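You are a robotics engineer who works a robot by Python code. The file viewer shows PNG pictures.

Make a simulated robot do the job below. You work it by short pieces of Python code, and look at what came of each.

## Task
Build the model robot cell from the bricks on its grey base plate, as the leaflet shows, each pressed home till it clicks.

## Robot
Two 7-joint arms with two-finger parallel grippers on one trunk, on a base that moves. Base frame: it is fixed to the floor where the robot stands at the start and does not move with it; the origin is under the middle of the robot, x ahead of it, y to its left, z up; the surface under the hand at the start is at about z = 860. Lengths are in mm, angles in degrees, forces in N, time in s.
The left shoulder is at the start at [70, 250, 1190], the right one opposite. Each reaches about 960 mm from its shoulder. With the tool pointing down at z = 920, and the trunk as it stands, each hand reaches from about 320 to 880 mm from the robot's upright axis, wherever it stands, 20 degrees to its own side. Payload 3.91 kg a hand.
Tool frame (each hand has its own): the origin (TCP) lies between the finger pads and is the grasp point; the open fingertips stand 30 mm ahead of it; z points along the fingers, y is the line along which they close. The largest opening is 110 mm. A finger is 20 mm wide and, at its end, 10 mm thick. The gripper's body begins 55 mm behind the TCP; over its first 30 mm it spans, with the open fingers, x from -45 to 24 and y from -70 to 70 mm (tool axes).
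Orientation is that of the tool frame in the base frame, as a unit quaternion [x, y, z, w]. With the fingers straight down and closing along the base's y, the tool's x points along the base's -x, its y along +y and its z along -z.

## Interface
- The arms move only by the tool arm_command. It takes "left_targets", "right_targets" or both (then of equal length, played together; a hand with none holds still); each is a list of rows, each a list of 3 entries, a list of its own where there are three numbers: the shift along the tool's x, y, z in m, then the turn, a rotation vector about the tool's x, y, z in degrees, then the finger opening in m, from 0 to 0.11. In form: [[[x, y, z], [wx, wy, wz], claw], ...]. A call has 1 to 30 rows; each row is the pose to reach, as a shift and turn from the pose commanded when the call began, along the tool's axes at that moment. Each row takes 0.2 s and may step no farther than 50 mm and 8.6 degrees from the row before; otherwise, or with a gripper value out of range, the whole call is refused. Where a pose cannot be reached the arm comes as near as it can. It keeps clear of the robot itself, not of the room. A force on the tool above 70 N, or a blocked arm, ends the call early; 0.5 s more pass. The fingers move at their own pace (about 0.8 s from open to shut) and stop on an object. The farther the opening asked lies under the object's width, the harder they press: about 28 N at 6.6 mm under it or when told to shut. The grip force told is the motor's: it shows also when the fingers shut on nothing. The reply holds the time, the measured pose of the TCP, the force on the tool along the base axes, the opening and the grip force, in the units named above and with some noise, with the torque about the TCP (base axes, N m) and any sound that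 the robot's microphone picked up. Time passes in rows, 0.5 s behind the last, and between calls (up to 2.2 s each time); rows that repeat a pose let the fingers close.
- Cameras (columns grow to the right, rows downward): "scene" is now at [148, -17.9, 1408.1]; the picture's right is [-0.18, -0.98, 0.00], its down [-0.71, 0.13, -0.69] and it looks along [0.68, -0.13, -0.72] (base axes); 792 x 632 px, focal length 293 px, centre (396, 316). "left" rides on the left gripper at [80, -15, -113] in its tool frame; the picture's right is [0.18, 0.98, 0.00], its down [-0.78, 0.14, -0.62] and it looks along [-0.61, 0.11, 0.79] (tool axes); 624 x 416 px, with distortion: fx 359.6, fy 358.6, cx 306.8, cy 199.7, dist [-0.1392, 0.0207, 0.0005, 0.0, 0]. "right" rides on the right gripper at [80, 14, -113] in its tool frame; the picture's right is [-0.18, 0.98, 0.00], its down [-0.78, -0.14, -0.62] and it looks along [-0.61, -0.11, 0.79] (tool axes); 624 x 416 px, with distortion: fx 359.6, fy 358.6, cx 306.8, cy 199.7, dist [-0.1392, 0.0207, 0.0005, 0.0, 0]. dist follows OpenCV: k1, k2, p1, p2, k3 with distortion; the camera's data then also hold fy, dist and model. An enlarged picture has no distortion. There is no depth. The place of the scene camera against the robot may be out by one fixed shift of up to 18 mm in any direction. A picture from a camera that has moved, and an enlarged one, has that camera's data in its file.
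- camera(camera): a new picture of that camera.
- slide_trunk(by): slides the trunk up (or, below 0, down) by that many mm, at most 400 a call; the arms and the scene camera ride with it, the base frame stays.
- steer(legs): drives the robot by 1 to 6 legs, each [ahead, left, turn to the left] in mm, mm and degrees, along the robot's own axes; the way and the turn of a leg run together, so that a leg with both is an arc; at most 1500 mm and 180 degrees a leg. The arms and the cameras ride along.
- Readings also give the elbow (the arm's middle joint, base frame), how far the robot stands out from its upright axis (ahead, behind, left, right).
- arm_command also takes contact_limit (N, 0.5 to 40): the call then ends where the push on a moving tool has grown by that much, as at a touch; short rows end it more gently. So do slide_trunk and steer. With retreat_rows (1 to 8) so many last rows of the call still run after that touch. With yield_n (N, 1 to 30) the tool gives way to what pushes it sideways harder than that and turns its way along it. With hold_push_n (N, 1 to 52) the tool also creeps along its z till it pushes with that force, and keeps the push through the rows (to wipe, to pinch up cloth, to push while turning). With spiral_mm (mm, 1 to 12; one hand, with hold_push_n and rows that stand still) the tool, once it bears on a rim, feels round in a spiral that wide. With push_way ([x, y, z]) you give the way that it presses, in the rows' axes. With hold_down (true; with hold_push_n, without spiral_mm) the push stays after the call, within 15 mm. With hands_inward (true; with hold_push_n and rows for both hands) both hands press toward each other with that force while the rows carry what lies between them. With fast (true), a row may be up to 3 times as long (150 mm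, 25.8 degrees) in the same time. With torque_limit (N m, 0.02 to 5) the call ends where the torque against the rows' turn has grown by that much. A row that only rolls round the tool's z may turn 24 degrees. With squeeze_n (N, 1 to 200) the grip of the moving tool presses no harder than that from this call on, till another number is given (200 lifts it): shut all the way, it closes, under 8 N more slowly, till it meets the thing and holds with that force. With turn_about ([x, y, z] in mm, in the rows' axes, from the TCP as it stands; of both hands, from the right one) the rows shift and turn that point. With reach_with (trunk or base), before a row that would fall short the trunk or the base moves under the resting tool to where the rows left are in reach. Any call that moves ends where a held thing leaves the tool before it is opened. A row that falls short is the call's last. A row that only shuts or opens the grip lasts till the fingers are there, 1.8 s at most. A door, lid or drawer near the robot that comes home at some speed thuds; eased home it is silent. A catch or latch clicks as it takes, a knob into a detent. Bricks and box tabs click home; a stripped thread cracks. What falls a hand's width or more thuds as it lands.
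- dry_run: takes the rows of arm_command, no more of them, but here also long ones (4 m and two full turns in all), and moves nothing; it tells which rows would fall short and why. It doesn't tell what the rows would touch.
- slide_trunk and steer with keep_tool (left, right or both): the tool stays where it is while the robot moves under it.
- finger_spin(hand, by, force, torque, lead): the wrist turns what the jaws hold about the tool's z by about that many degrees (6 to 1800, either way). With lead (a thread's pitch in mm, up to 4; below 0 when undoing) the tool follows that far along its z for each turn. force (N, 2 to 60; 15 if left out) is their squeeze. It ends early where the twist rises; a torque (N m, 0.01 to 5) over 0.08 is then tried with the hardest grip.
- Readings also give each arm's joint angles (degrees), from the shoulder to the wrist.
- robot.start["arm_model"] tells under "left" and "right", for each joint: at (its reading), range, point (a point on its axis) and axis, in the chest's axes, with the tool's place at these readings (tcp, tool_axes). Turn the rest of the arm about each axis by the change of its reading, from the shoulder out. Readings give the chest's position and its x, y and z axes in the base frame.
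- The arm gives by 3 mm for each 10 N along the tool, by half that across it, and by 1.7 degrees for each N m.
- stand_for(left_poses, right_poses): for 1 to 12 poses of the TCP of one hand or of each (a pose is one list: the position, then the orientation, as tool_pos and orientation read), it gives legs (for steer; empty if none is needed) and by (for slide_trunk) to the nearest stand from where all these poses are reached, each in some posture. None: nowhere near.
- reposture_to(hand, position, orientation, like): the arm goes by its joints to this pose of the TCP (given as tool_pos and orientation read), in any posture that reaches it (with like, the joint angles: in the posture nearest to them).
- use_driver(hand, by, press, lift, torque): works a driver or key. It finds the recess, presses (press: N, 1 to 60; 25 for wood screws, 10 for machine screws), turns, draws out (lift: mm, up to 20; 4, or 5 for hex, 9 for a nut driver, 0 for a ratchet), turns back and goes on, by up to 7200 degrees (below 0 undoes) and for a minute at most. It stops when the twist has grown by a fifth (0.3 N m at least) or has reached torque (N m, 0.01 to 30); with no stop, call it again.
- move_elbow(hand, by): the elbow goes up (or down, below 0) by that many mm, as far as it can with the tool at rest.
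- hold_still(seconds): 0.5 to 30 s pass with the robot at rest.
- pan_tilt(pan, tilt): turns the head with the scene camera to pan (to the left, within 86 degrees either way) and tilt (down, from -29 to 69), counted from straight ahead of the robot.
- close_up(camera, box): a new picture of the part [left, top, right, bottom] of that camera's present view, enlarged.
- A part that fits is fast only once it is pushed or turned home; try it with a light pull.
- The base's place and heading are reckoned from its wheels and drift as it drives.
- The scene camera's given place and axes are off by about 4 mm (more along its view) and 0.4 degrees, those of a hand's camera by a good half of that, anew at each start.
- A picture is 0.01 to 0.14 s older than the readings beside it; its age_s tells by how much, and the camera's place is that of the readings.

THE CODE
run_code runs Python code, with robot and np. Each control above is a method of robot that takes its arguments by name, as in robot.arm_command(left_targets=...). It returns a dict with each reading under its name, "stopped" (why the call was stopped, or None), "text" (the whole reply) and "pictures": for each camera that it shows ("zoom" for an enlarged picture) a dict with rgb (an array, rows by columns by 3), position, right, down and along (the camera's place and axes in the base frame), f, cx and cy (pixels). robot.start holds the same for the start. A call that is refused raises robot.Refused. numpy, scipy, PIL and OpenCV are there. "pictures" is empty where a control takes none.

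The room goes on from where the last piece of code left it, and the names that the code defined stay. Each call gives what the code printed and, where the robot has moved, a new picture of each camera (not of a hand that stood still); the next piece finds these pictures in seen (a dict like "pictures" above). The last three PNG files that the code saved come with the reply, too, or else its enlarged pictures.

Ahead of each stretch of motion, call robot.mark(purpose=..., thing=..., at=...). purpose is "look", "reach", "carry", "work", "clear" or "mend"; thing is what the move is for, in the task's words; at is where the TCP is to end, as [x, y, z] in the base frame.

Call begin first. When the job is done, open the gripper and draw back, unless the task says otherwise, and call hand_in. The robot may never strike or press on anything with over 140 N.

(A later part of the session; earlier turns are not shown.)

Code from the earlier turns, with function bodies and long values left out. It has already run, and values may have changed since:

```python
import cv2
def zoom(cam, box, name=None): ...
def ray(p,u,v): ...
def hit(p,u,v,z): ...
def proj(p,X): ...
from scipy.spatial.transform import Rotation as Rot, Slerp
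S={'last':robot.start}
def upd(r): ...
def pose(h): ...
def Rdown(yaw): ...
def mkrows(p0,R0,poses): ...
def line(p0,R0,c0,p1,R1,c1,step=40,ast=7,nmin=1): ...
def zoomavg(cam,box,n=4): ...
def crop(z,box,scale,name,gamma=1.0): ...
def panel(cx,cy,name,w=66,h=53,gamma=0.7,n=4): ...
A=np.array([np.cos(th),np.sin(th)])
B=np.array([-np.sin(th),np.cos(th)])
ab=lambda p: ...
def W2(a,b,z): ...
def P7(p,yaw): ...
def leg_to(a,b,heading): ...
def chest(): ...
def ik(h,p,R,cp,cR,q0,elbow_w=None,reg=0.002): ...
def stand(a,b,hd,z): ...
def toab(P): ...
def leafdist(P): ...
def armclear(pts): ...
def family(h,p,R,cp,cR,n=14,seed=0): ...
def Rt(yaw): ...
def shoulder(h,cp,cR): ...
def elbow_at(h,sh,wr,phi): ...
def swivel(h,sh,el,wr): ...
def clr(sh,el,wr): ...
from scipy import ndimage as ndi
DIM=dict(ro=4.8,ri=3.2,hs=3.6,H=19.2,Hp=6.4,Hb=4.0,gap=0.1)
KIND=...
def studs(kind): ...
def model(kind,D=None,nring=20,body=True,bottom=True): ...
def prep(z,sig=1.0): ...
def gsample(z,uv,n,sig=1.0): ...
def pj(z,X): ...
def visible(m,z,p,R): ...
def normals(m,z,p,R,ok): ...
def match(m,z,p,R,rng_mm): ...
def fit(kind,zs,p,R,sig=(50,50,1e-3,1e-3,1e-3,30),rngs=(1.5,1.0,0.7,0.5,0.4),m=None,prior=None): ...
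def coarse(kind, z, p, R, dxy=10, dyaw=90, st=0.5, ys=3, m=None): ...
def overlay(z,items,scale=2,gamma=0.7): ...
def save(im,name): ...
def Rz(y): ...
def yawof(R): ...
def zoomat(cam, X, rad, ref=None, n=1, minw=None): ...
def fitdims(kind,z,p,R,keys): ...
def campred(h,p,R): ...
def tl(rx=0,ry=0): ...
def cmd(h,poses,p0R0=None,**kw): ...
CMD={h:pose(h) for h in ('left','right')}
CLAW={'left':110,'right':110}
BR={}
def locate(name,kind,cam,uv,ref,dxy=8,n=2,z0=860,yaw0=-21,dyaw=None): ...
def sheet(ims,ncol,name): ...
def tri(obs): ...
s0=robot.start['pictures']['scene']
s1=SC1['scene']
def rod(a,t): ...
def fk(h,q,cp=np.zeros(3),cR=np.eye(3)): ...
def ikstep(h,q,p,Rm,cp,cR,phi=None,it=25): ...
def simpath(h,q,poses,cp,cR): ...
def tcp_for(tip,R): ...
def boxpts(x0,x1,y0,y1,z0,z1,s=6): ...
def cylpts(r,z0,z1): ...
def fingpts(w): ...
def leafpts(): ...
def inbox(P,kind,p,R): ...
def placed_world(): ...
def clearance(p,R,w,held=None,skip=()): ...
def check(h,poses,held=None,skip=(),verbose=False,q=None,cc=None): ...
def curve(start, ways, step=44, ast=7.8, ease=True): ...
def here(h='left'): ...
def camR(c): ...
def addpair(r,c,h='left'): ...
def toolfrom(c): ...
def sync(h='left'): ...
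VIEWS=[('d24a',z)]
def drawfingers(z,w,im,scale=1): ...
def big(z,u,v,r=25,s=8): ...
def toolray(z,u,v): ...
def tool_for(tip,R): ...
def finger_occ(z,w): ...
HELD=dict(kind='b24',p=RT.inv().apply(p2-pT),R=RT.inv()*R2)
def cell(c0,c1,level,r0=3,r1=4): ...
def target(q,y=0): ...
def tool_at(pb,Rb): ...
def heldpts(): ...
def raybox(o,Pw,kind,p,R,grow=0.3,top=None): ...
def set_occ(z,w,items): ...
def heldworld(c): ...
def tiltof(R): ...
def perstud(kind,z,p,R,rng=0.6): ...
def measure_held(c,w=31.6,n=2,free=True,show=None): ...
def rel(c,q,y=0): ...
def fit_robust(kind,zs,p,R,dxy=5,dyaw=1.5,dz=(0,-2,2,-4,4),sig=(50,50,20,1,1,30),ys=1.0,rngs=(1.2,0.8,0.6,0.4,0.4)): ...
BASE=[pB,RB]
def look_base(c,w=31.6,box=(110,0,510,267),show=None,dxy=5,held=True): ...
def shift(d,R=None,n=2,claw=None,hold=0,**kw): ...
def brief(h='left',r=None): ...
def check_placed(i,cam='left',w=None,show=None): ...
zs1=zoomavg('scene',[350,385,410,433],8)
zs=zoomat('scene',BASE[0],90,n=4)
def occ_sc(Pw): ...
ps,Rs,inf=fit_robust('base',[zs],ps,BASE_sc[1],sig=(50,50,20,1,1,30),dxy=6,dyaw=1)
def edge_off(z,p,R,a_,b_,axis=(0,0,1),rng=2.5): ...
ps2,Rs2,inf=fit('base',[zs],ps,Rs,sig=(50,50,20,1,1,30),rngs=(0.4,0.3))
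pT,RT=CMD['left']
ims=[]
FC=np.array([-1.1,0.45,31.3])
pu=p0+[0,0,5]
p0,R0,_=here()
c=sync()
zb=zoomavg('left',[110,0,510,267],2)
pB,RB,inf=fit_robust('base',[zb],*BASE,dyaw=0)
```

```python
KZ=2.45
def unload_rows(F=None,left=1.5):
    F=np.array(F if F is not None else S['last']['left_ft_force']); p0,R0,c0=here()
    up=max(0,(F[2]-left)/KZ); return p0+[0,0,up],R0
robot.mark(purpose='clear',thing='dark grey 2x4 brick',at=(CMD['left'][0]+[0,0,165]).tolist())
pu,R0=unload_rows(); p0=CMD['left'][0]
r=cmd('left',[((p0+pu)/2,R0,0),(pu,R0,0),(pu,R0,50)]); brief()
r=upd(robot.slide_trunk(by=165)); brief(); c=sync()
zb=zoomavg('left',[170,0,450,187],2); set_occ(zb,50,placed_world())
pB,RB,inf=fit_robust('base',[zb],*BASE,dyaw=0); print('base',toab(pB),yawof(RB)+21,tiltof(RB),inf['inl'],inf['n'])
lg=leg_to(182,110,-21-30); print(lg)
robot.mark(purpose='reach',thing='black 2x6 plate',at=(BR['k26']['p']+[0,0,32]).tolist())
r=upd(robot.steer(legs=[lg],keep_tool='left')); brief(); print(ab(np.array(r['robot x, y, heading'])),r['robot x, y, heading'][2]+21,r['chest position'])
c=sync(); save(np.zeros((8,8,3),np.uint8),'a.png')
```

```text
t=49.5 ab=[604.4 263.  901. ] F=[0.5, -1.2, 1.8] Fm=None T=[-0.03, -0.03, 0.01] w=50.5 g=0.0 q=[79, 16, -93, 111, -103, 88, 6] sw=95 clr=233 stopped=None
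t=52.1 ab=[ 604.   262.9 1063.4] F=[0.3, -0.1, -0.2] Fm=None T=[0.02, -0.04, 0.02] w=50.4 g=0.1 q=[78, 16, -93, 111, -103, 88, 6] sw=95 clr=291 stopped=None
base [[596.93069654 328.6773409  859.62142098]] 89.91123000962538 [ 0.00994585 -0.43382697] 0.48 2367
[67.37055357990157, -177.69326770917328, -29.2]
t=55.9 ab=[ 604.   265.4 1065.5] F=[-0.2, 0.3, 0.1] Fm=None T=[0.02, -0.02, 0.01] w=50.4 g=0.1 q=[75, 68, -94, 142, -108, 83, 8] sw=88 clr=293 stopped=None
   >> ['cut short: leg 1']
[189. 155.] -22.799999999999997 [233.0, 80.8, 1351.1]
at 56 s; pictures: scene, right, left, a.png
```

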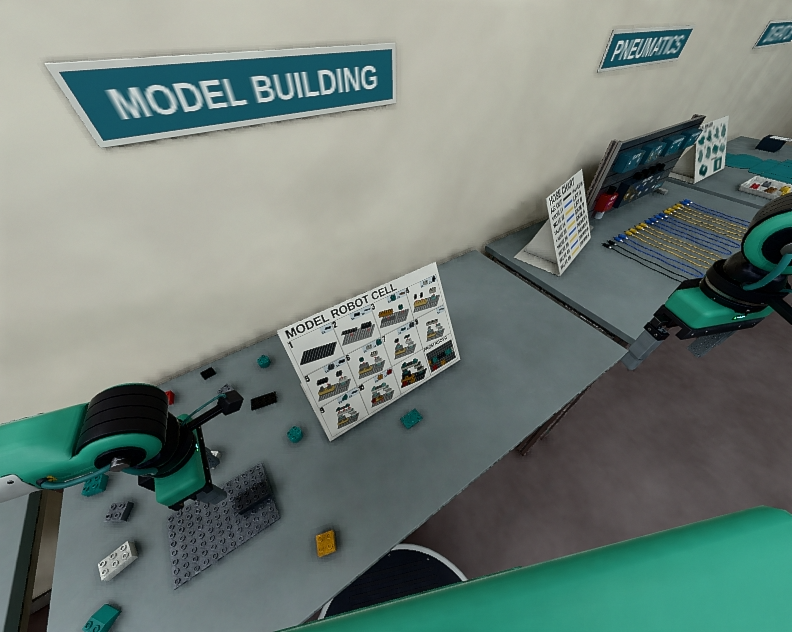

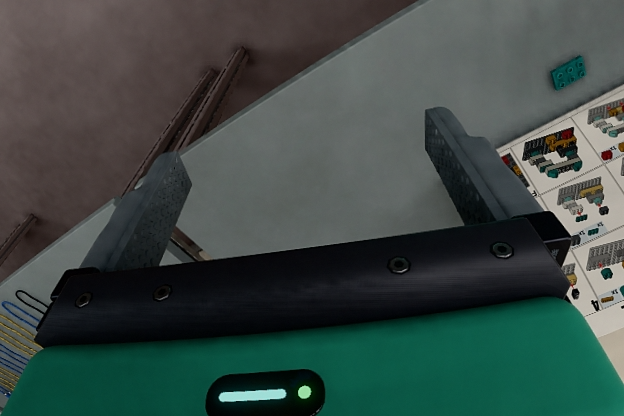

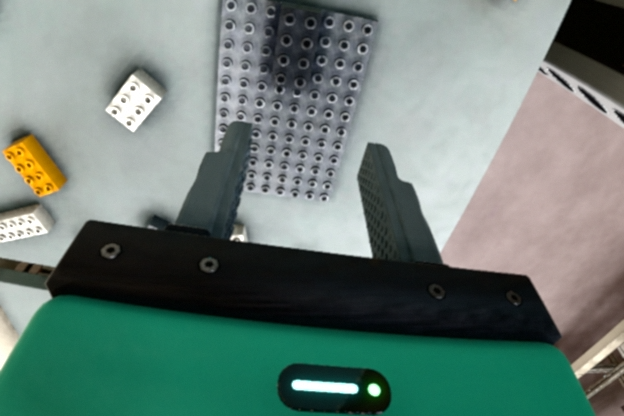

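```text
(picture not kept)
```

```python
zb=zoomavg('left',[150,0,450,200],2); set_occ(zb,50,placed_world())
pB,RB,inf=fit_robust('base',[zb],*BASE,dyaw=1,dxy=7.5); print('base',toab(pB),yawof(RB)+21,tiltof(RB),inf['inl'],inf['n'])
save(overlay(zb,[('base',pB,RB)],1),'a.png')
sc=seen['scene']
zs=zoomat('scene',BASE[0],110,ref=sc,n=2)
ps_,Rs_,inf=fit_robust('base',[zs],ps,Rs,dxy=7.5,dyaw=1); print('scene base',toab(ps_),yawof(Rs_)+21,tiltof(Rs_),inf['inl'])
im=sc['rgb'].copy()
for a,b,z_ in [(630,80,862),(780,80,1123),(780,-350,1123),(630,-350,862)]:
    u,v=proj(sc,W2(a,b,z_))[0]; cv2.circle(im,(int(u),int(v)),2,(255,0,255),-1)
save(cv2.resize(im[240:460,240:500],None,fx=3,fy=3),'b.png')
print('leaflet tl',toab(tri([(s0,(428,200)),(s1,(451,230)),(sc,(277,330))])).round(), 'tr',toab(tri([(s0,(633,211)),(s1,(641,207)),(sc,(436,262))])).round())
```

```text
base [[597.27911572 327.55415052 857.97077871]] 89.96593722636106 [ 0.10741797 -0.54520825] 0.4 2683
scene base [[605.65474128 316.34952082 850.3713031 ]] 90.29542056244074 [0.10694405 0.44106676] 0.82
leaflet tl [[ 777.   78. 1122.]] tr [[ 777. -332. 1130.]]
at 56 s; pictures: a.png, b.png
```

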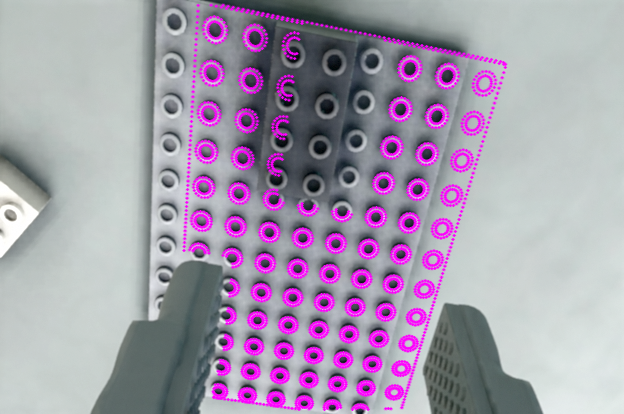

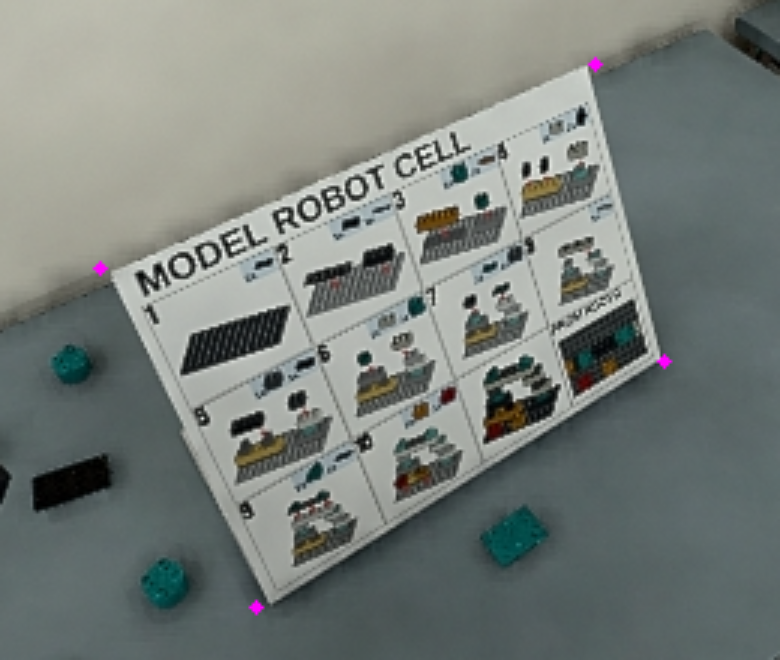

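```python
def fit_base(zb,p,R,dxy=7.5,dyaw=1):
    pB,RB,inf=fit_robust('base',[zb],p,R,dyaw=dyaw,dxy=dxy,dz=(0,)); m=model('base'); best=None
    for i in (-1,0,1):
        for j in (-1,0,1):
            pp=pB+RB.apply([16*i,16*j,0]); M=match(m,zb,pp,RB,0.6); G=m['G'][M['ok']]
            s=(M['w']*(abs(M['off'])<0.35))[G<2].mean()+(M['w']*(abs(M['off'])<0.5))[G==2].mean()
            if best is None or s>best[0]: best=(s,pp)
    return fit('base',[zb],best[1],RB,sig=(50,50,20,1,1,30),m=m,rngs=(0.8,0.5,0.4))
BASE0=list(BASE); BASE[0]=BASE[0]+np.r_[A*9.5,0]; set_occ(zb,50,placed_world())
pB,RB,inf=fit_base(zb,*BASE); print('base',toab(pB),yawof(RB)+21,tiltof(RB),inf['inl'],inf['n']); BASE[:]=[pB,RB]
L=seen['left']; old={n:dict(b) for n,b in BR.items()}
ims=[locate('w23a','b23','left',(133,103),L,z0=858.5),locate('y24','b24','left',(30,165),L,z0=858.5)]
print('before',toab(old['w23a']['p']),toab(old['y24']['p']))
sheet(ims+[cv2.resize(overlay(zb,[('base',pB,RB)],1),(312,208),interpolation=cv2.INTER_AREA)],3,'a.png')
keep={n:dict(b) for n,b in BR.items()}
for n in ('w23a','y22','rndA'):
    b=old[n]; z=zoomat('scene',b['p'],32,ref=sc); p,R=coarse(b['kind'],z,np.r_[b['p'][:2],850.4],b['R'],dxy=14,dyaw=4,ys=2); p,R,inf=fit(b['kind'],[z],p,R,sig=(50,50,.01,1e-3,1e-3,30)); print('scene shift',n,(toab(p)-toab(b['p'])).round(1),inf['inl'])
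```

```text
base [[613.31036214 327.45392325 858.14070365]] 89.95656541791377 [ 0.05733741 -0.44169944] 0.53 3164
w23a b23 [751.4 333.4 858.5] yaw(table) 52.5 0.54 0.176
y24 b24 [876.2 426.  858.5] yaw(table) -62.6 0.69 0.129
before [[747.65027674 326.70550023 860.        ]] [[880.96452972 424.18603234 860.        ]]
scene shift w23a [[-0.9  4.1 -9.6]] 0.22
scene shift y22 [[-4.  -2.9 -9.6]] 0.85
scene shift rndA [[-4.1 -2.7 -9.6]] 0.8
at 56 s; pictures: a.png
```

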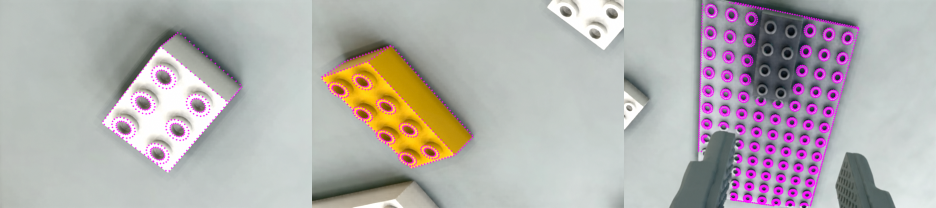

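```python
for n in ('y24',): BR[n]=old[n]
for n in ('rndA','gA','w23b','rndB','t23p','w28','slopeA','y22','red'): BR[n]['p']=BR[n]['p']+np.r_[A*3.6+B*7,0]
for b in BR.values(): b['p'][2]=859
def drive(a,b,hd,**kw):
    r=upd(robot.steer(legs=[leg_to(a,b,hd-21)],**kw)); brief(); print('stand',ab(np.array(r['robot x, y, heading'])),round(r['robot x, y, heading'][2]+21,1)); sync(); return r
drive(185,105,-30)
b=BR['k26']; print(toab(b['p']),yawof(b['R'])+21)
Rg=Rt(3); pl=tool_for(W2(966,22,859+48),Rg)
path=curve(here(),[(W2(770,215,1020),Rt(48),52),(W2(915,165,965),Rt(10),54),(pl,Rg,56)]); w=check('left',path,verbose=True)
print(robot.dry_run(left_targets=mkrows(*CMD['left'],path))['text'])
```

```text
t=57.5 ab=[ 608.8  163.5 1066.5] F=[-0.4, 0.4, 0.4] Fm=None T=[-0.02, -0.01, -0.01] w=50.4 g=0.0 q=[75, 68, -94, 142, -108, 83, 8] sw=87 clr=236 stopped=None
stand [185. 108.] -29.7
[[971.61051835  20.0026598  859.        ]] 2.985158596968862
0 [ 615.  164. 1065.] [  75.   68.  -94.  141. -108.   82.    6.] 87 {'leaf': 99, 'wall': 380, 'table': 174, 'loose': 99, 'model': 157, 'arm': 227, 'jmargin': 3, 'ik': 0}
1 [ 645.  174. 1056.] [  75.   70.  -95.  137. -107.   80.   -7.] 85 {'leaf': 83, 'wall': 349, 'table': 165, 'loose': 99, 'model': 143, 'arm': 205, 'jmargin': 7, 'ik': 0}
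2 [ 681.  186. 1046.] [  75.   72.  -96.  132. -106.   78.  -21.] 84 {'leaf': 67, 'wall': 313, 'table': 155, 'loose': 99, 'model': 132, 'arm': 183, 'jmargin': 12, 'ik': 0}
3 [ 717.  198. 1035.] [  75.   73.  -96.  126. -105.   76.  -35.] 83 {'leaf': 65, 'wall': 278, 'table': 145, 'loose': 99, 'model': 131, 'arm': 168, 'jmargin': 17, 'ik': 0}
4 [ 752.  209. 1025.] [  75.   73.  -96.  120. -104.   75.  -49.] 81 {'leaf': 60, 'wall': 245, 'table': 135, 'loose': 99, 'model': 133, 'arm': 161, 'jmargin': 23, 'ik': 0}
5 [ 785.  210. 1014.] [  75.   71.  -97.  114. -103.   73.  -61.] 81 {'leaf': 46, 'wall': 213, 'table': 124, 'loose': 99, 'model': 138, 'arm': 153, 'jmargin': 29, 'ik': 0}
6 [ 814.  200. 1003.] [  75.   68.  -97.  108. -102.   72.  -72.] 81 {'leaf': 31, 'wall': 184, 'table': 113, 'loose': 99, 'model': 150, 'arm': 142, 'jmargin': 35, 'ik': 0}
7 [844. 189. 992.] [  75.   65.  -97.  102. -101.   71.  -83.] 80 {'leaf': 24, 'wall': 156, 'table': 101, 'loose': 99, 'model': 169, 'arm': 139, 'jmargin': 42, 'ik': 0}
8 [874. 179. 981.] [ 75.  61. -97.  95. -99.  71. -94.] 80 {'leaf': 25, 'wall': 128, 'table': 90, 'loose': 76, 'model': 193, 'arm': 144, 'jmargin': 44, 'ik': 0}
9 [903. 168. 970.] [  75.   57.  -97.   88.  -98.   70. -105.] 80 {'leaf': 36, 'wall': 99, 'table': 79, 'loose': 58, 'model': 221, 'arm': 155, 'jmargin': 45, 'ik': 0}
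10 [923. 141. 961.] [  74.   52.  -97.   81.  -97.   70. -111.] 80 {'leaf': 42, 'wall': 78, 'table': 70, 'loose': 49, 'model': 245, 'arm': 157, 'jmargin': 45, 'ik': 0}
11 [937. 101. 953.] [  74.   46.  -97.   74.  -96.   70. -113.] 81 {'leaf': 52, 'wall': 64, 'table': 63, 'loose': 40, 'model': 268, 'arm': 149, 'jmargin': 45, 'ik': 0}
12 [951.  61. 946.] [  74.   40.  -96.   67.  -95.   70. -117.] 82 {'leaf': 67, 'wall': 50, 'table': 55, 'loose': 41, 'model': 296, 'arm': 139, 'jmargin': 44, 'ik': 0}
13 [963.  27. 939.] [  74.   34.  -96.   59.  -94.   70. -120.] 83 {'leaf': 75, 'wall': 39, 'table': 49, 'loose': 39, 'model': 318, 'arm': 128, 'jmargin': 44, 'ik': 0}
14 [965.  21. 938.] [  74.   33.  -96.   57.  -94.   70. -121.] 83 {'leaf': 76, 'wall': 37, 'table': 48, 'loose': 39, 'model': 322, 'arm': 126, 'jmargin': 44, 'ik': 0}
check n=15 {'leaf': (24, 7), 'wall': (37, 14), 'table': (48, 14), 'loose': (40, 14), 'model': (131, 3), 'arm': (126, 14), 'jmargin': (3, 0), 'ik': (0, 14)} end q [  74.   33.  -96.   57.  -94.   70. -121.] swivel 83
every row is in reach
at 57 s; pictures: scene, right, left
```

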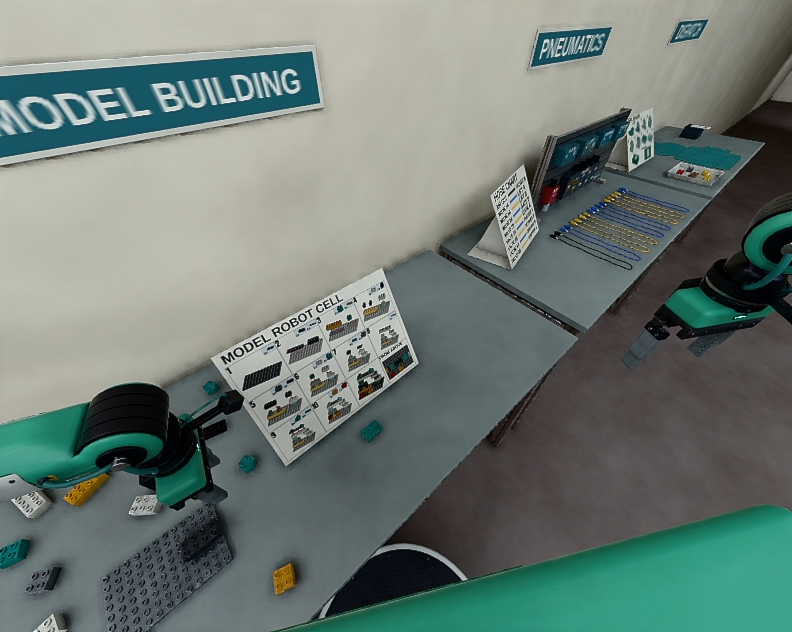

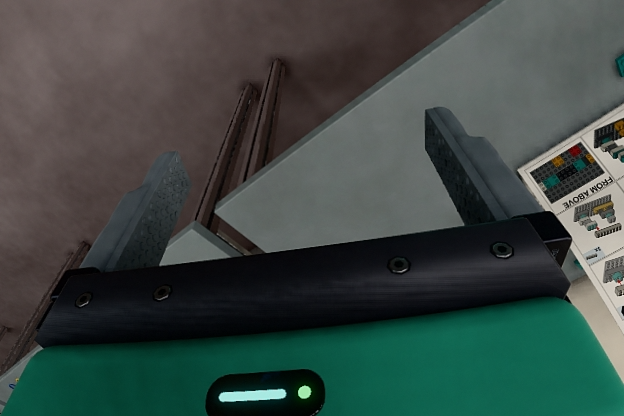

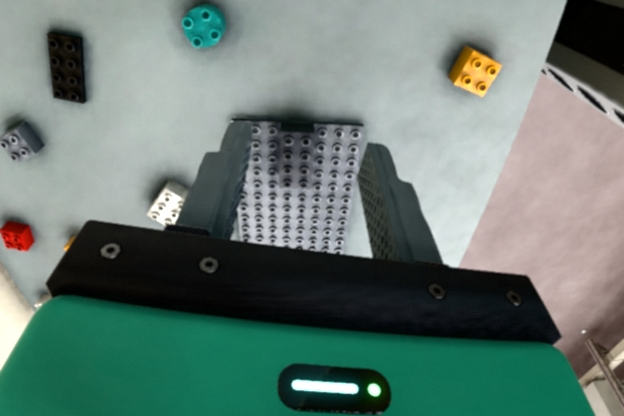

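```python
L=seen['left']; c=S['cam']
zb=zoomavg('left',[210,110,410,243],2); set_occ(zb,50,placed_world())
pB,RB,inf=fit_base(zb,*BASE); print('base',toab(pB),yawof(RB)+21,tiltof(RB),inf['inl'],inf['n']); BASE[:]=[pB,RB]
def relocate(n,ref=None,dxy=9,w=None,freez=False,show=None,dyaw=5,rad=None,nav=2):
    b=BR[n]; k=b['kind']; ref=ref or S['cam']
    z=zoomat('left',b['p']+[0,0,DIM[KIND[k][2]]*.7],rad or max(KIND[k][0]*8+12,28),ref=ref,n=nav); finger_occ(z,w or max(CLAW['left'],1))
    p,R,inf=fit_robust(k,[z],b['p'],b['R'],dxy=dxy,dyaw=dyaw,ys=1.5,sig=(50,50,3 if freez else 0.01,1e-3,1e-3,30),dz=(0,-3,3) if freez else (0,))
    print(n,toab(p)[0].round(1),'yaw',round(yawof(R)+21,1),'shift',(toab(p)-toab(b['p']))[0].round(1),inf['inl'],inf['med'])
    b['p'],b['R']=p,R
    im=overlay(z,[(k,p,R)],1)
    if show: save(im,show)
    return im
for n in ('rndA','k24p','y22'): relocate(n)
robot.mark(purpose='look',thing='bricks and base plate',at=CMD['left'][0].tolist())
r=upd(robot.pan_tilt(pan=30,tilt=50)); sync()
robot.mark(purpose='reach',thing='black 2x6 plate',at=(BR['k26']['p']+[0,0,33]).tolist())
path=curve(here(),[(W2(790,245,1020),Rt(45),52),(W2(925,180,965),Rt(8),54),(pl,Rg,56)]); w=check('left',path)
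r=cmd('left',path); brief(); c=sync()
relocate('k26',freez=True,show='a.png')
```

```text
base [[613.91348659 327.74964961 859.28815634]] 89.93546114555623 [-0.03200361 -0.22218427] 0.61 2116
rndA [693.3 144.5 859. ] yaw 22.2 shift [-1.3  0.7 -0. ] 0.89 0.051
k24p [830.4 182.7 859. ] yaw 78.0 shift [-3.   5.3  0. ] 0.7 0.109
y22 [458.8 169.2 859. ] yaw -16.6 shift [-0.6  2.1 -0. ] 0.89 0.064
check n=16 {'leaf': (50, 8), 'wall': (37, 15), 'table': (48, 15), 'loose': (39, 12), 'model': (130, 3), 'arm': (126, 15), 'jmargin': (3, 0), 'ik': (0, 15)} end q [  74.   32.  -96.   57.  -94.   71. -121.] swivel 83
t=62.9 ab=[964.2  19.7 939.2] F=[0.0, 0.5, 0.4] Fm=None T=[0.0, 0.0, -0.01] w=55.7 g=0.0 q=[74, 34, -95, 59, -95, 71, -120] sw=84 clr=126 stopped=None
k26 [970.9  23.6 859.7] yaw 3.0 shift [-0.7  3.6  0.7] 0.62 0.132
at 63 s; pictures: scene, left, a.png
```

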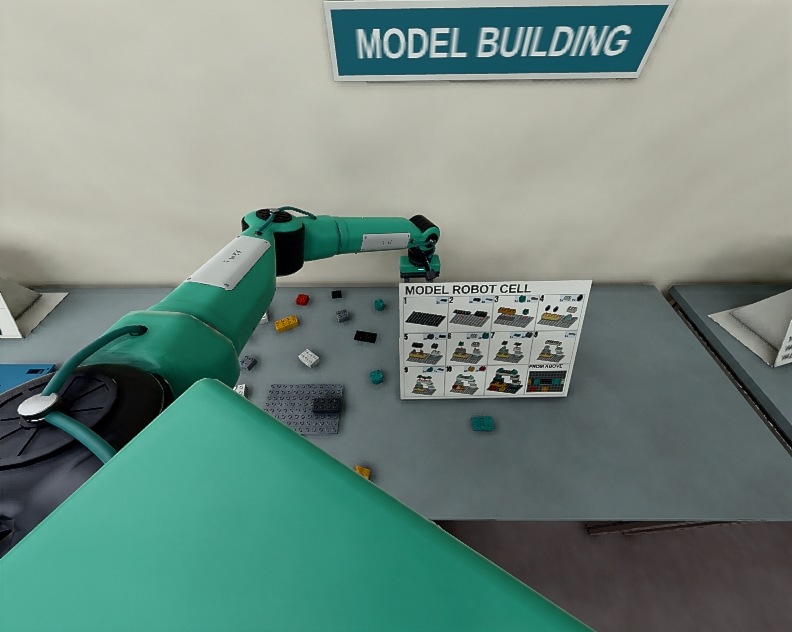

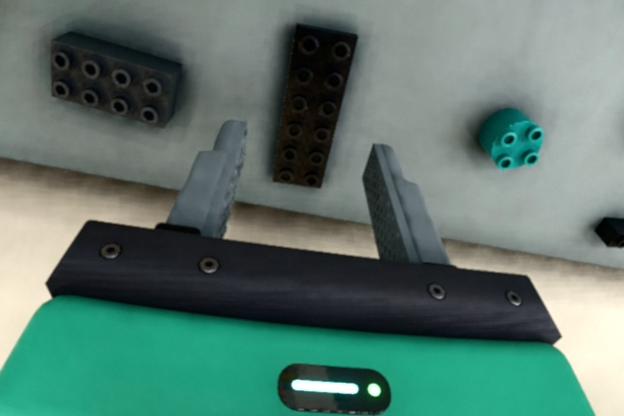

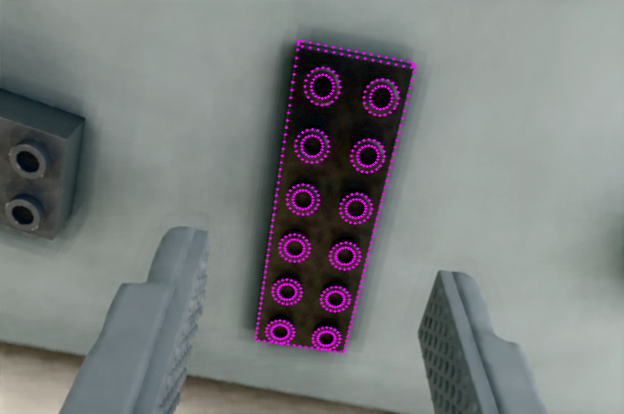

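```python
ims=[relocate('d24b',freez=True),relocate('rndB',freez=True)]
b=BR['k26']; Rg=Rdown(yawof(b['R'])); zt=np.mean([BR[n]['p'][2] for n in ('k26','d24b','rndB')]); print(zt)
pg=tool_for(np.r_[b['p'][:2],b['p'][2]+2.6],Rg)
path=curve(here(),[(pg+[0,0,20],Rg,48),(pg,Rg,42)],step=22)
r=cmd('left',path); brief(); c=sync()
im=relocate('k26',freez=True,dxy=4,dyaw=1.5,nav=3); pT,RT=CMD['left']; b=BR['k26']
print('plate in tool',RT.inv().apply(b['p']-pT)-FC,(RT*Rg.inv()).as_rotvec(degrees=True))
save(im,'a.png')
```

```text
d24b [969.3 -83.8 859.1] yaw 82.9 shift [-0.9  4.6  0.1] 0.79 0.098
rndB [953.5 142.6 859. ] yaw 24.9 shift [ 1.4 -3.  -0. ] 0.9 0.061
859.2443651039977
t=64.8 ab=[967.8  21.9 892.7] F=[-0.3, 0.7, -0.2] Fm=None T=[0.01, -0.03, 0.01] w=42.5 g=0.0 q=[70, 31, -95, 53, -95, 67, -123] sw=83 clr=111 stopped=None
k26 [969.   25.2 859.9] yaw 3.0 shift [-1.9  1.6  0.2] 0.59 0.139
plate in tool [-0.84709485  1.97115464  2.63041813] [-0.04692505 -0.04365688  0.17152504]
at 65 s; pictures: scene, left, a.png
```

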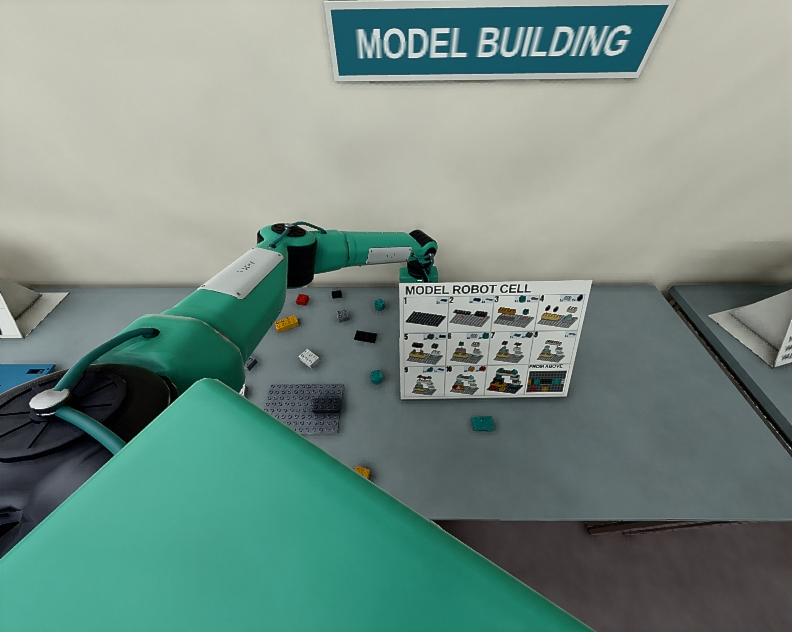

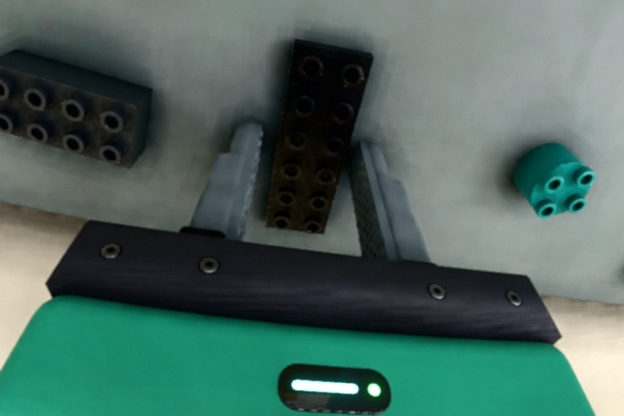

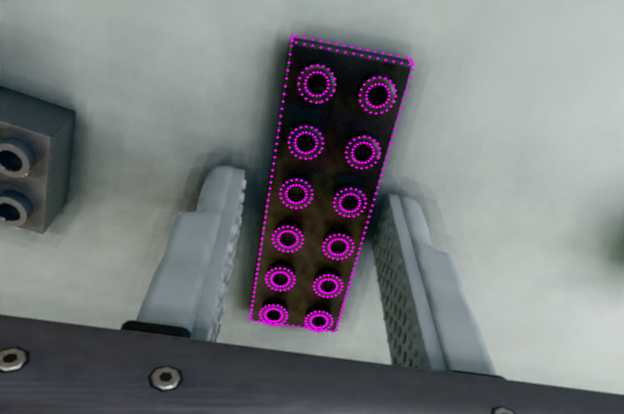

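```python
def take(n,c,w=31.6):
    b=BR[n]; k=b['kind']; z=zoomat('left',b['p']+[0,0,DIM[KIND[k][2]]*.7],max(KIND[k][0]*8+6,24),ref=c,n=2); finger_occ(z,w)
    p,R,inf=fit_robust(k,[z],b['p'],b['R'],dxy=5,dyaw=3,ys=1.5,sig=(50,50,3,1,1,30))
    pT,RT=toolfrom(c); global HELD
    HELD=dict(kind=k,p=RT.inv().apply(p-pT),R=RT.inv()*R,name=n,w=w)
    print('held',n,'foot rel tips',(HELD['p']-FC).round(2),'tilt',tiltof(R).round(2),'yaw',round(yawof(R)+21,2),'tool yaw',round((yawof(RT)+180+21+180)%360-180,2),inf['inl'],inf['med'])
    return overlay(z,[(k,p,R)],1)
p0,R0,_=here(); pg=p0+R0.apply([0,1.8,0.6])
r=cmd('left',[(pg,R0,38),(pg,R0,0)]); brief(); c=sync()
save(take('k26',c),'a.png')
```

```text
t=65.6 ab=[967.5  24.2 892.9] F=[0.6, 0.3, 0.0] Fm=None T=[0.0, -0.01, -0.02] w=30.5 g=28.2 q=[70, 31, -95, 54, -95, 67, -123] sw=83 clr=112 stopped=None
held k26 foot rel tips [-1.91  0.05  3.82] tilt [-0.7  -0.84] yaw 2.85 tool yaw 3.1 0.72 0.116
at 66 s; pictures: scene, left, a.png
```

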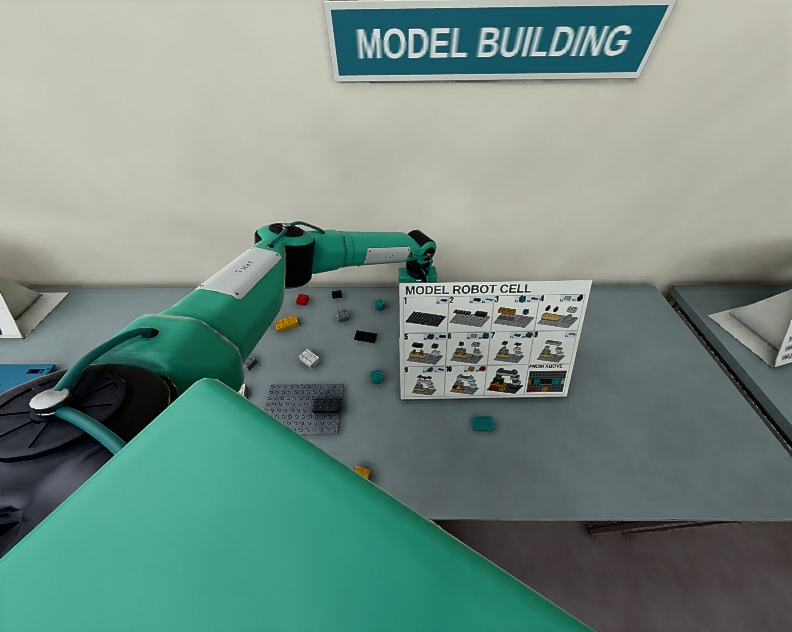

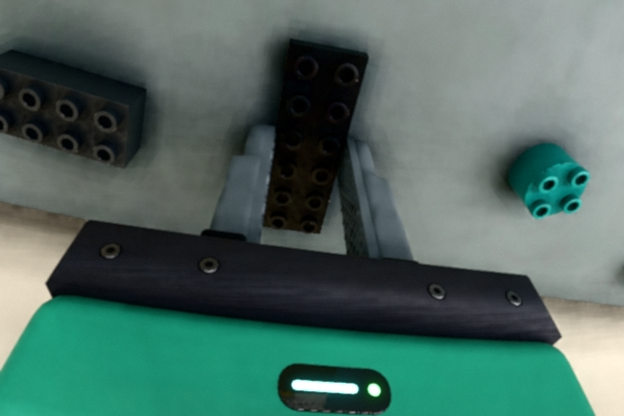

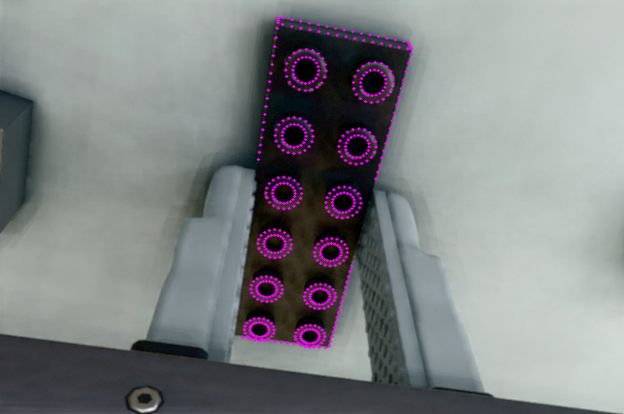

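```python
def nuis(kind,m):
    if 'D' in m: return
    P=m['P']; G=m['G']; D=np.zeros((len(P),3,3)); st=studs(kind); nx,ny,_=KIND[kind]
    i=np.linalg.norm(P[:,None,:2]-st[None],axis=2).argmin(1); rad=P[:,:2]-st[i]; rad/=np.linalg.norm(rad,axis=1)[:,None]+1e-9
    D[G==0,0,:2]=rad[G==0]; D[G==1,1,:2]=rad[G==1]
    if kind=='round': o=P[:,:2]/np.linalg.norm(P[:,:2],axis=1)[:,None]
    else: o=np.c_[np.sign(P[:,0])*(abs(P[:,0])>nx*8-0.5),np.sign(P[:,1])*(abs(P[:,1])>ny*8-0.5)]
    D[G>=2,2,:2]=o[G>=2]; m['D']=D
def fit(kind,zs,p,R,sig=(50,50,1e-3,1e-3,1e-3,30),rngs=(1.5,1.0,0.7,0.5,0.4),m=None,prior=None,frame=None):
    m=m or model(kind); nuis(kind,m); p0,R0=(np.array(p,float),R) if prior is None else prior; sig=np.r_[np.array(sig,float),0.1,0.1,0.12]
    Fr=frame or Rot.identity()
    x=np.r_[Fr.inv().apply(np.array(p,float)-p0),Fr.inv().apply((R*R0.inv()).as_rotvec(degrees=True)),0,0,0]
    get=lambda x:(p0+Fr.apply(x[:3]),Rot.from_rotvec(Fr.apply(x[3:6]),degrees=True)*R0)
    for rg in rngs:
        mm=dict(m); mm['P']=m['P']+np.einsum('k,nkj->nj',x[6:],m['D'])
        Ms=[(z,match(mm,z,*get(x),rg)) for z in zs]; Ms=[(z,M) for z,M in Ms if M]
        def res(x):
            p,R=get(x); P=m['P']+np.einsum('k,nkj->nj',x[6:],m['D'])
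            return np.concatenate([((pj(z,R.apply(P[M['ok']])+p)-M['tgt'])*M['n']).sum(1)/M['ppm'] for z,M in Ms])
        w0=np.concatenate([M['w'] for z,M in Ms])
        for it in range(3):
            r0=res(x); J=np.stack([(res(x+1e-3*np.eye(9)[k])-r0)/1e-3 for k in range(9)],1)
            w=w0/(1+(r0/(0.35*rg))**2)/0.35**2
            Hs=J.T@(J*w[:,None])+np.diag(1/sig**2); x=x-np.linalg.solve(Hs,J.T@(w*r0)+x/sig**2)
    r0=res(x); p,R=get(x)
    return p,R,dict(n=int(w0.sum()),inl=round(float((w0*(abs(r0)<0.2)).sum()/len(w0)),2),med=round(float(np.median(abs(r0))),3),sd=np.sqrt(np.diag(np.linalg.inv(Hs)))[:6].round(2),nu=x[6:].round(2))
save(take('k26',c),'b.png')
Q2=cell(0,5,0); pb,Rb=target(Q2)
def level_tool(pb,Rb):
    # tool pose that brings the held brick there, trusting the pads for its roll
    return tool_at(pb,Rb)
HELD['R']=CMD['left'][1].inv()*Rz(yawof(CMD['left'][1]*HELD['R']))
ph,Rh=tool_at(pb+[0,0,12],Rz(yawof(Rb))); p0,R0,_=here()
path=curve(here(),[(p0+[0,0,42],R0,0),(W2(925,180,965),Rt(8),0),(W2(790,270,985),Rt(42),0),(ph+[0,0,30],Rh,0),(ph,Rh,0)])
w=check('left',[(p,R,31.6) for p,R,_ in path],held=heldpts(),skip=('k26',)); print(robot.dry_run(left_targets=mkrows(*CMD['left'],path))['text'])
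robot.mark(purpose='carry',thing='black 2x6 plate',at=tool_at(pb,Rb)[0].tolist())
r=cmd('left',path); brief(); c=sync(); del BR['k26']
def look_base(c,w=None,box=(110,0,510,267),show=None,held=True,wide=False):
    zb=zoomavg('left',list(box),2); w=w or (HELD['w'] if held else CLAW['left']); hw=[heldworld(c)] if held else []
    set_occ(zb,w,hw+placed_world())
    pB,RB,inf=fit_base(zb,*BASE,dxy=7.5 if wide else 5,dyaw=1 if wide else 0)
    if inf['inl']<0.55:
        for dz in (-2,2,-4,4):
            o=fit_base(zb,BASE[0]+[0,0,dz],BASE[1])
            if o[2]['inl']>inf['inl']: pB,RB,inf=o
    print('base',toab(pB)[0].round(2),round(yawof(RB)+21,2),tiltof(RB).round(2),inf['n'],inf['inl'],inf['med'])
    BASE[:]=[pB,RB]
    if show: save(overlay(zb,[('base',pB,RB)]+([hw[0]+((0,255,0),)] if held else []),1),show)
    return zb
def remeasure(c,n=2):
    k,p,R=heldworld(c); z=zoomat('left',p+[0,0,DIM[KIND[k][2]]*0.8],max(KIND[k][0]*8+6,24),ref=c,n=n); finger_occ(z,HELD['w'])
    pT,RT=toolfrom(c)
    p2,R2,inf=fit(k,[z],p,R,sig=(5,5,5,0.3,2,1),rngs=(1.2,0.8,0.6,0.4,0.4),frame=RT)
    hp,hR=RT.inv().apply(p2-pT),RT.inv()*R2
    print('held moved',(hp-HELD['p']).round(2),(hR*HELD['R'].inv()).as_rotvec(degrees=True).round(2),'foot rel tips',(hp-FC).round(2),inf['inl'],inf['med'],inf['nu'])
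    HELD['p'],HELD['R']=hp,hR; return z
def showrel(c,q,y=0):
    d,e=rel(c,q,y); print('rel',d.round(2),e.round(2)); return d,e
zh=remeasure(c,3); look_base(c,show='a.png',wide=True); showrel(c,Q2); save(overlay(zh,[heldworld(c)],1),'b.png')
```

```text
held k26 foot rel tips [-1.53  0.03  3.26] tilt [-0.62 -0.43] yaw 2.94 tool yaw 3.1 0.83 0.088
check n=19 {'leaf': (54, 4), 'wall': (35, 0), 'table': (4, 0), 'loose': (33, 3), 'model': (7, 18), 'arm': (113, 0), 'jmargin': (11, 16), 'ik': (0, 18)} end q [  57.   94. -112.  130. -131.   50.   -8.] swivel 54
every row is in reach
t=70.3 ab=[616.4 373.7 911.8] F=[0.3, 0.2, 0.5] Fm=None T=[0.03, 0.0, -0.02] w=30.5 g=28.0 q=[53, 94, -107, 131, -131, 50, -8] sw=54 clr=325 stopped=None
held moved [ 0.05  0.   -0.05] [ 0.18 -0.18 -0.08] foot rel tips [-1.47  0.03  3.21] 0.82 0.092 [-0.05 -0.03 -0.08]
base [613.87 325.65 858.91] 89.93 [-0.07 -0.33] 1400 0.86 0.082
rel [ 1.98 -2.58 12.12] [-0.23  0.02  0.04]
at 70 s; pictures: scene, left, a.png, b.png
```

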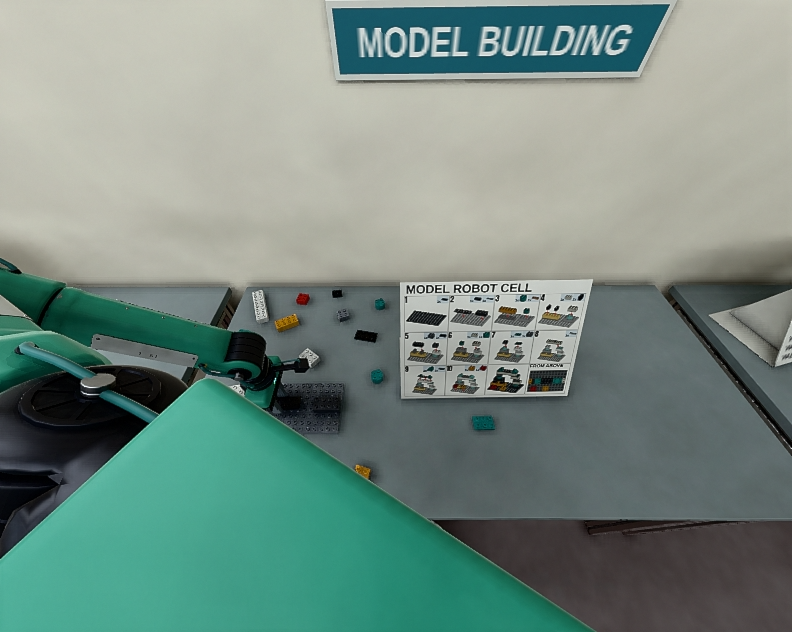

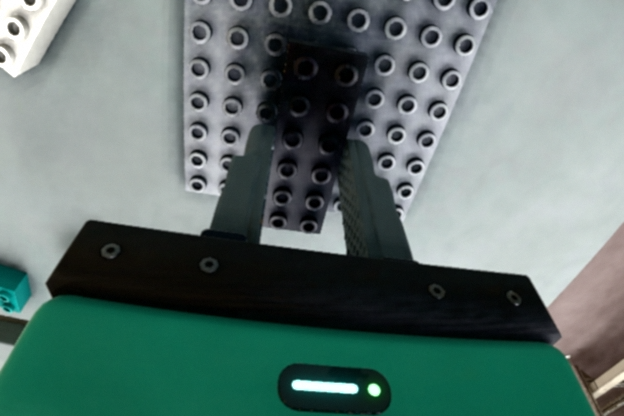

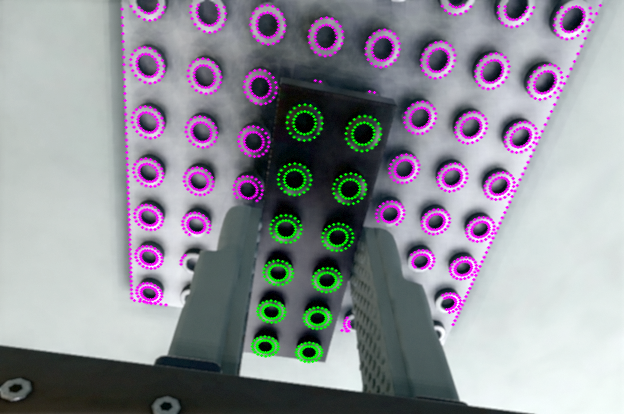

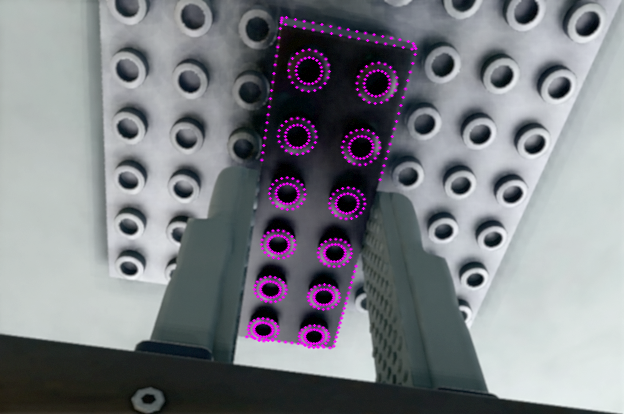

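```python
def aim(c,q,y=0,gain=1.0):
    # tool pose with the lateral and yaw errors removed, same height
    d,e=rel(c,q,y); p0,R0=toolfrom(c); k,p,R=heldworld(c)
    dR=Rz(-e[2]); pn=p+BASE[1].apply([-gain*d[0],-gain*d[1],0]); Rn=dR*R0
    return pn-Rn.apply(HELD['p']),Rn
def downway(R=None):
    R=R or CMD['left'][1]; return [float(x) for x in R.inv().apply([0,0,-1])]
pa,Ra=aim(c,Q2); p0,R0,_=here()
r=cmd('left',[(pa,Ra,0)]*4,hold_push_n=4); brief(); c=sync()
remeasure(c); look_base(c,show='a.png'); d,e=showrel(c,Q2)
```

```text
t=71.4 ab=[613.  371.  906.1] F=[-0.3, -0.8, 0.2] Fm=[0.08, 0.03, -0.46] T=[-0.02, 0.02, 0.0] w=30.5 g=28.3 q=[52, 93, -108, 130, -132, 50, -7] sw=53 clr=323 stopped=None
held moved [-0.02 -0.02  0.02] [ 0.13 -0.01 -0.  ] foot rel tips [-1.49  0.02  3.23] 0.82 0.098 [-0.04 -0.04 -0.04]
base [613.02 327.6  858.26] 89.91 [-0.01 -0.28] 1395 0.88 0.08
rel [ 0.11 -0.35  7.36] [-0.3   0.02  0.07]
at 71 s; pictures: scene, left, a.png
```

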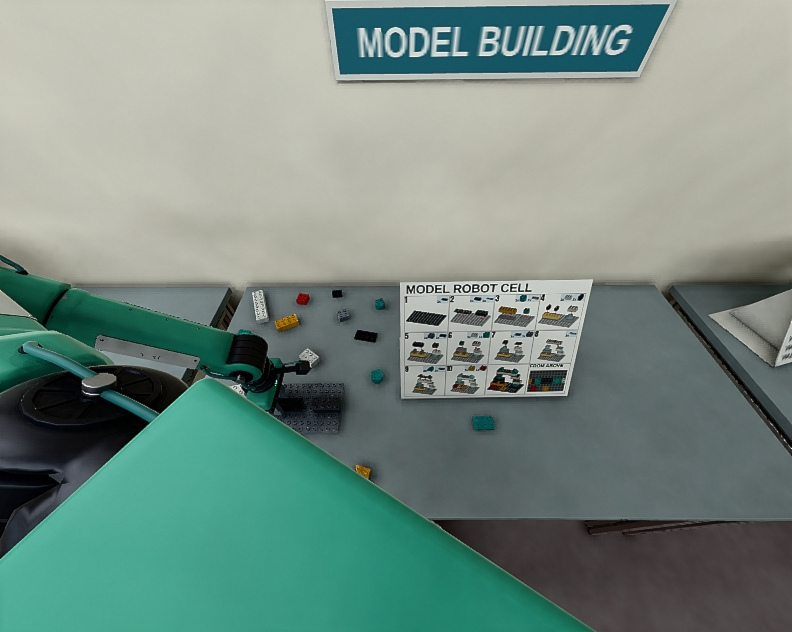

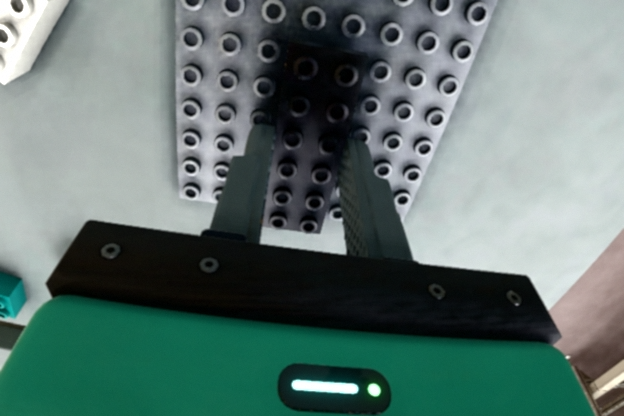

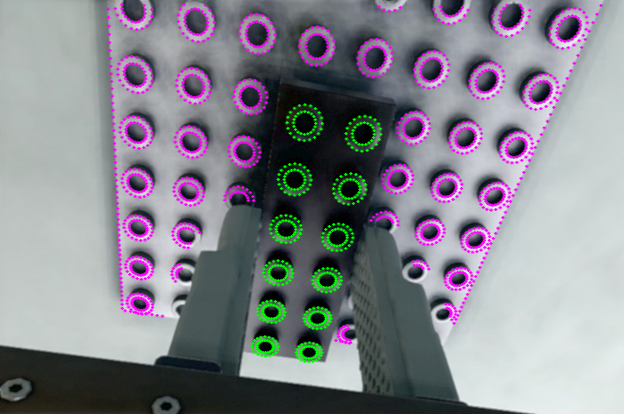

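```python
robot.mark(purpose='work',thing='black 2x6 plate',at=(CMD['left'][0]-[0,0,6]).tolist())
r=shift(BASE[1].apply([-d[0],-d[1],0])*0.7+[0,0,-6.5],n=2); brief(); c=sync()
remeasure(c); look_base(c,show='a.png'); d,e=showrel(c,Q2)
```

```text
t=72.0 ab=[612.1 372.5 903.5] F=[1.5, 1.6, 8.5] Fm=None T=[0.01, 0.0, -0.01] w=30.5 g=27.9 q=[52, 92, -108, 130, -133, 50, -6] sw=53 clr=321 stopped=None
held moved [ 0.07 -0.04 -0.11] [ 0.11  0.1  -0.02] foot rel tips [-1.42 -0.02  3.12] 0.79 0.101 [-0.05 -0.04  0.01]
base [613.94 326.3  858.34] 89.98 [-0.02 -0.34] 1393 0.87 0.076
rel [-0.08 -0.06  3.59] [-0.5   0.06  0.04]
at 72 s; pictures: scene, left, a.png
```

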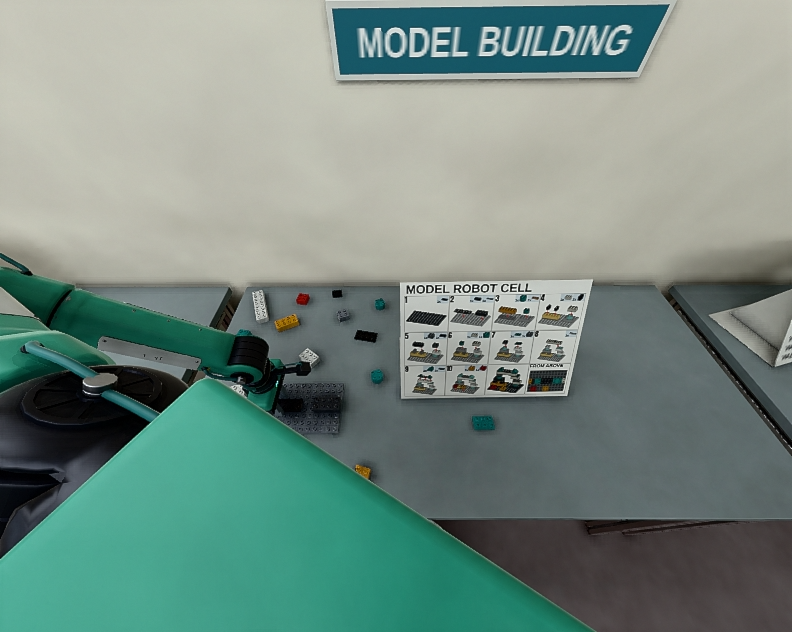

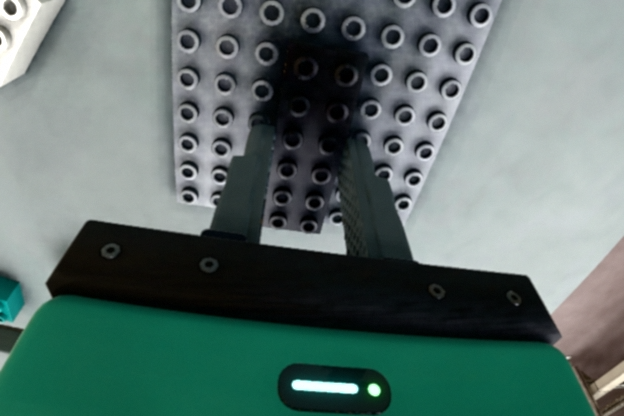

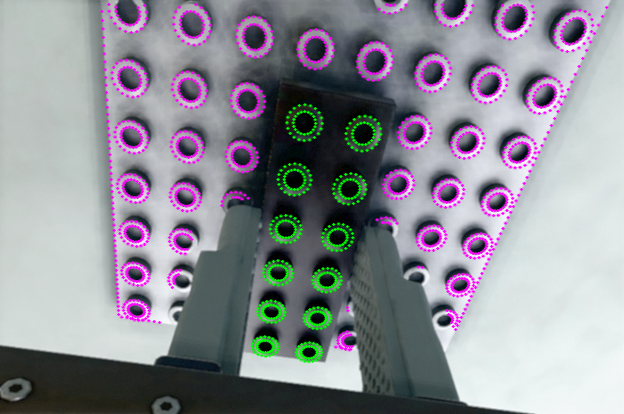

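```python
p0,R0,_=here()
r=cmd('left',[(p0,R0,0)]*4,hold_push_n=22); brief(); c=sync()
remeasure(c); look_base(c,show='a.png'); d,e=showrel(c,Q2)
```

```text
t=73.0 ab=[612.5 371.6 902.4] F=[2.5, 3.0, 21.0] Fm=[1.84, 3.17, 17.93] T=[0.08, -0.06, -0.02] w=30.6 g=27.7 q=[52, 92, -108, 130, -133, 50, -6] sw=53 clr=322 stopped=None
held moved [-0.03 -0.05 -0.67] [-0.07  0.2   0.05] foot rel tips [-1.44 -0.08  2.45] 0.79 0.1 [-0.04 -0.05  0.01]
base [613.05 326.85 858.85] 89.92 [-0.03 -0.28] 1385 0.86 0.076
rel [-0.15 -0.14  3.4 ] [-0.65  0.09  0.02]
at 73 s; pictures: scene, a.png
```

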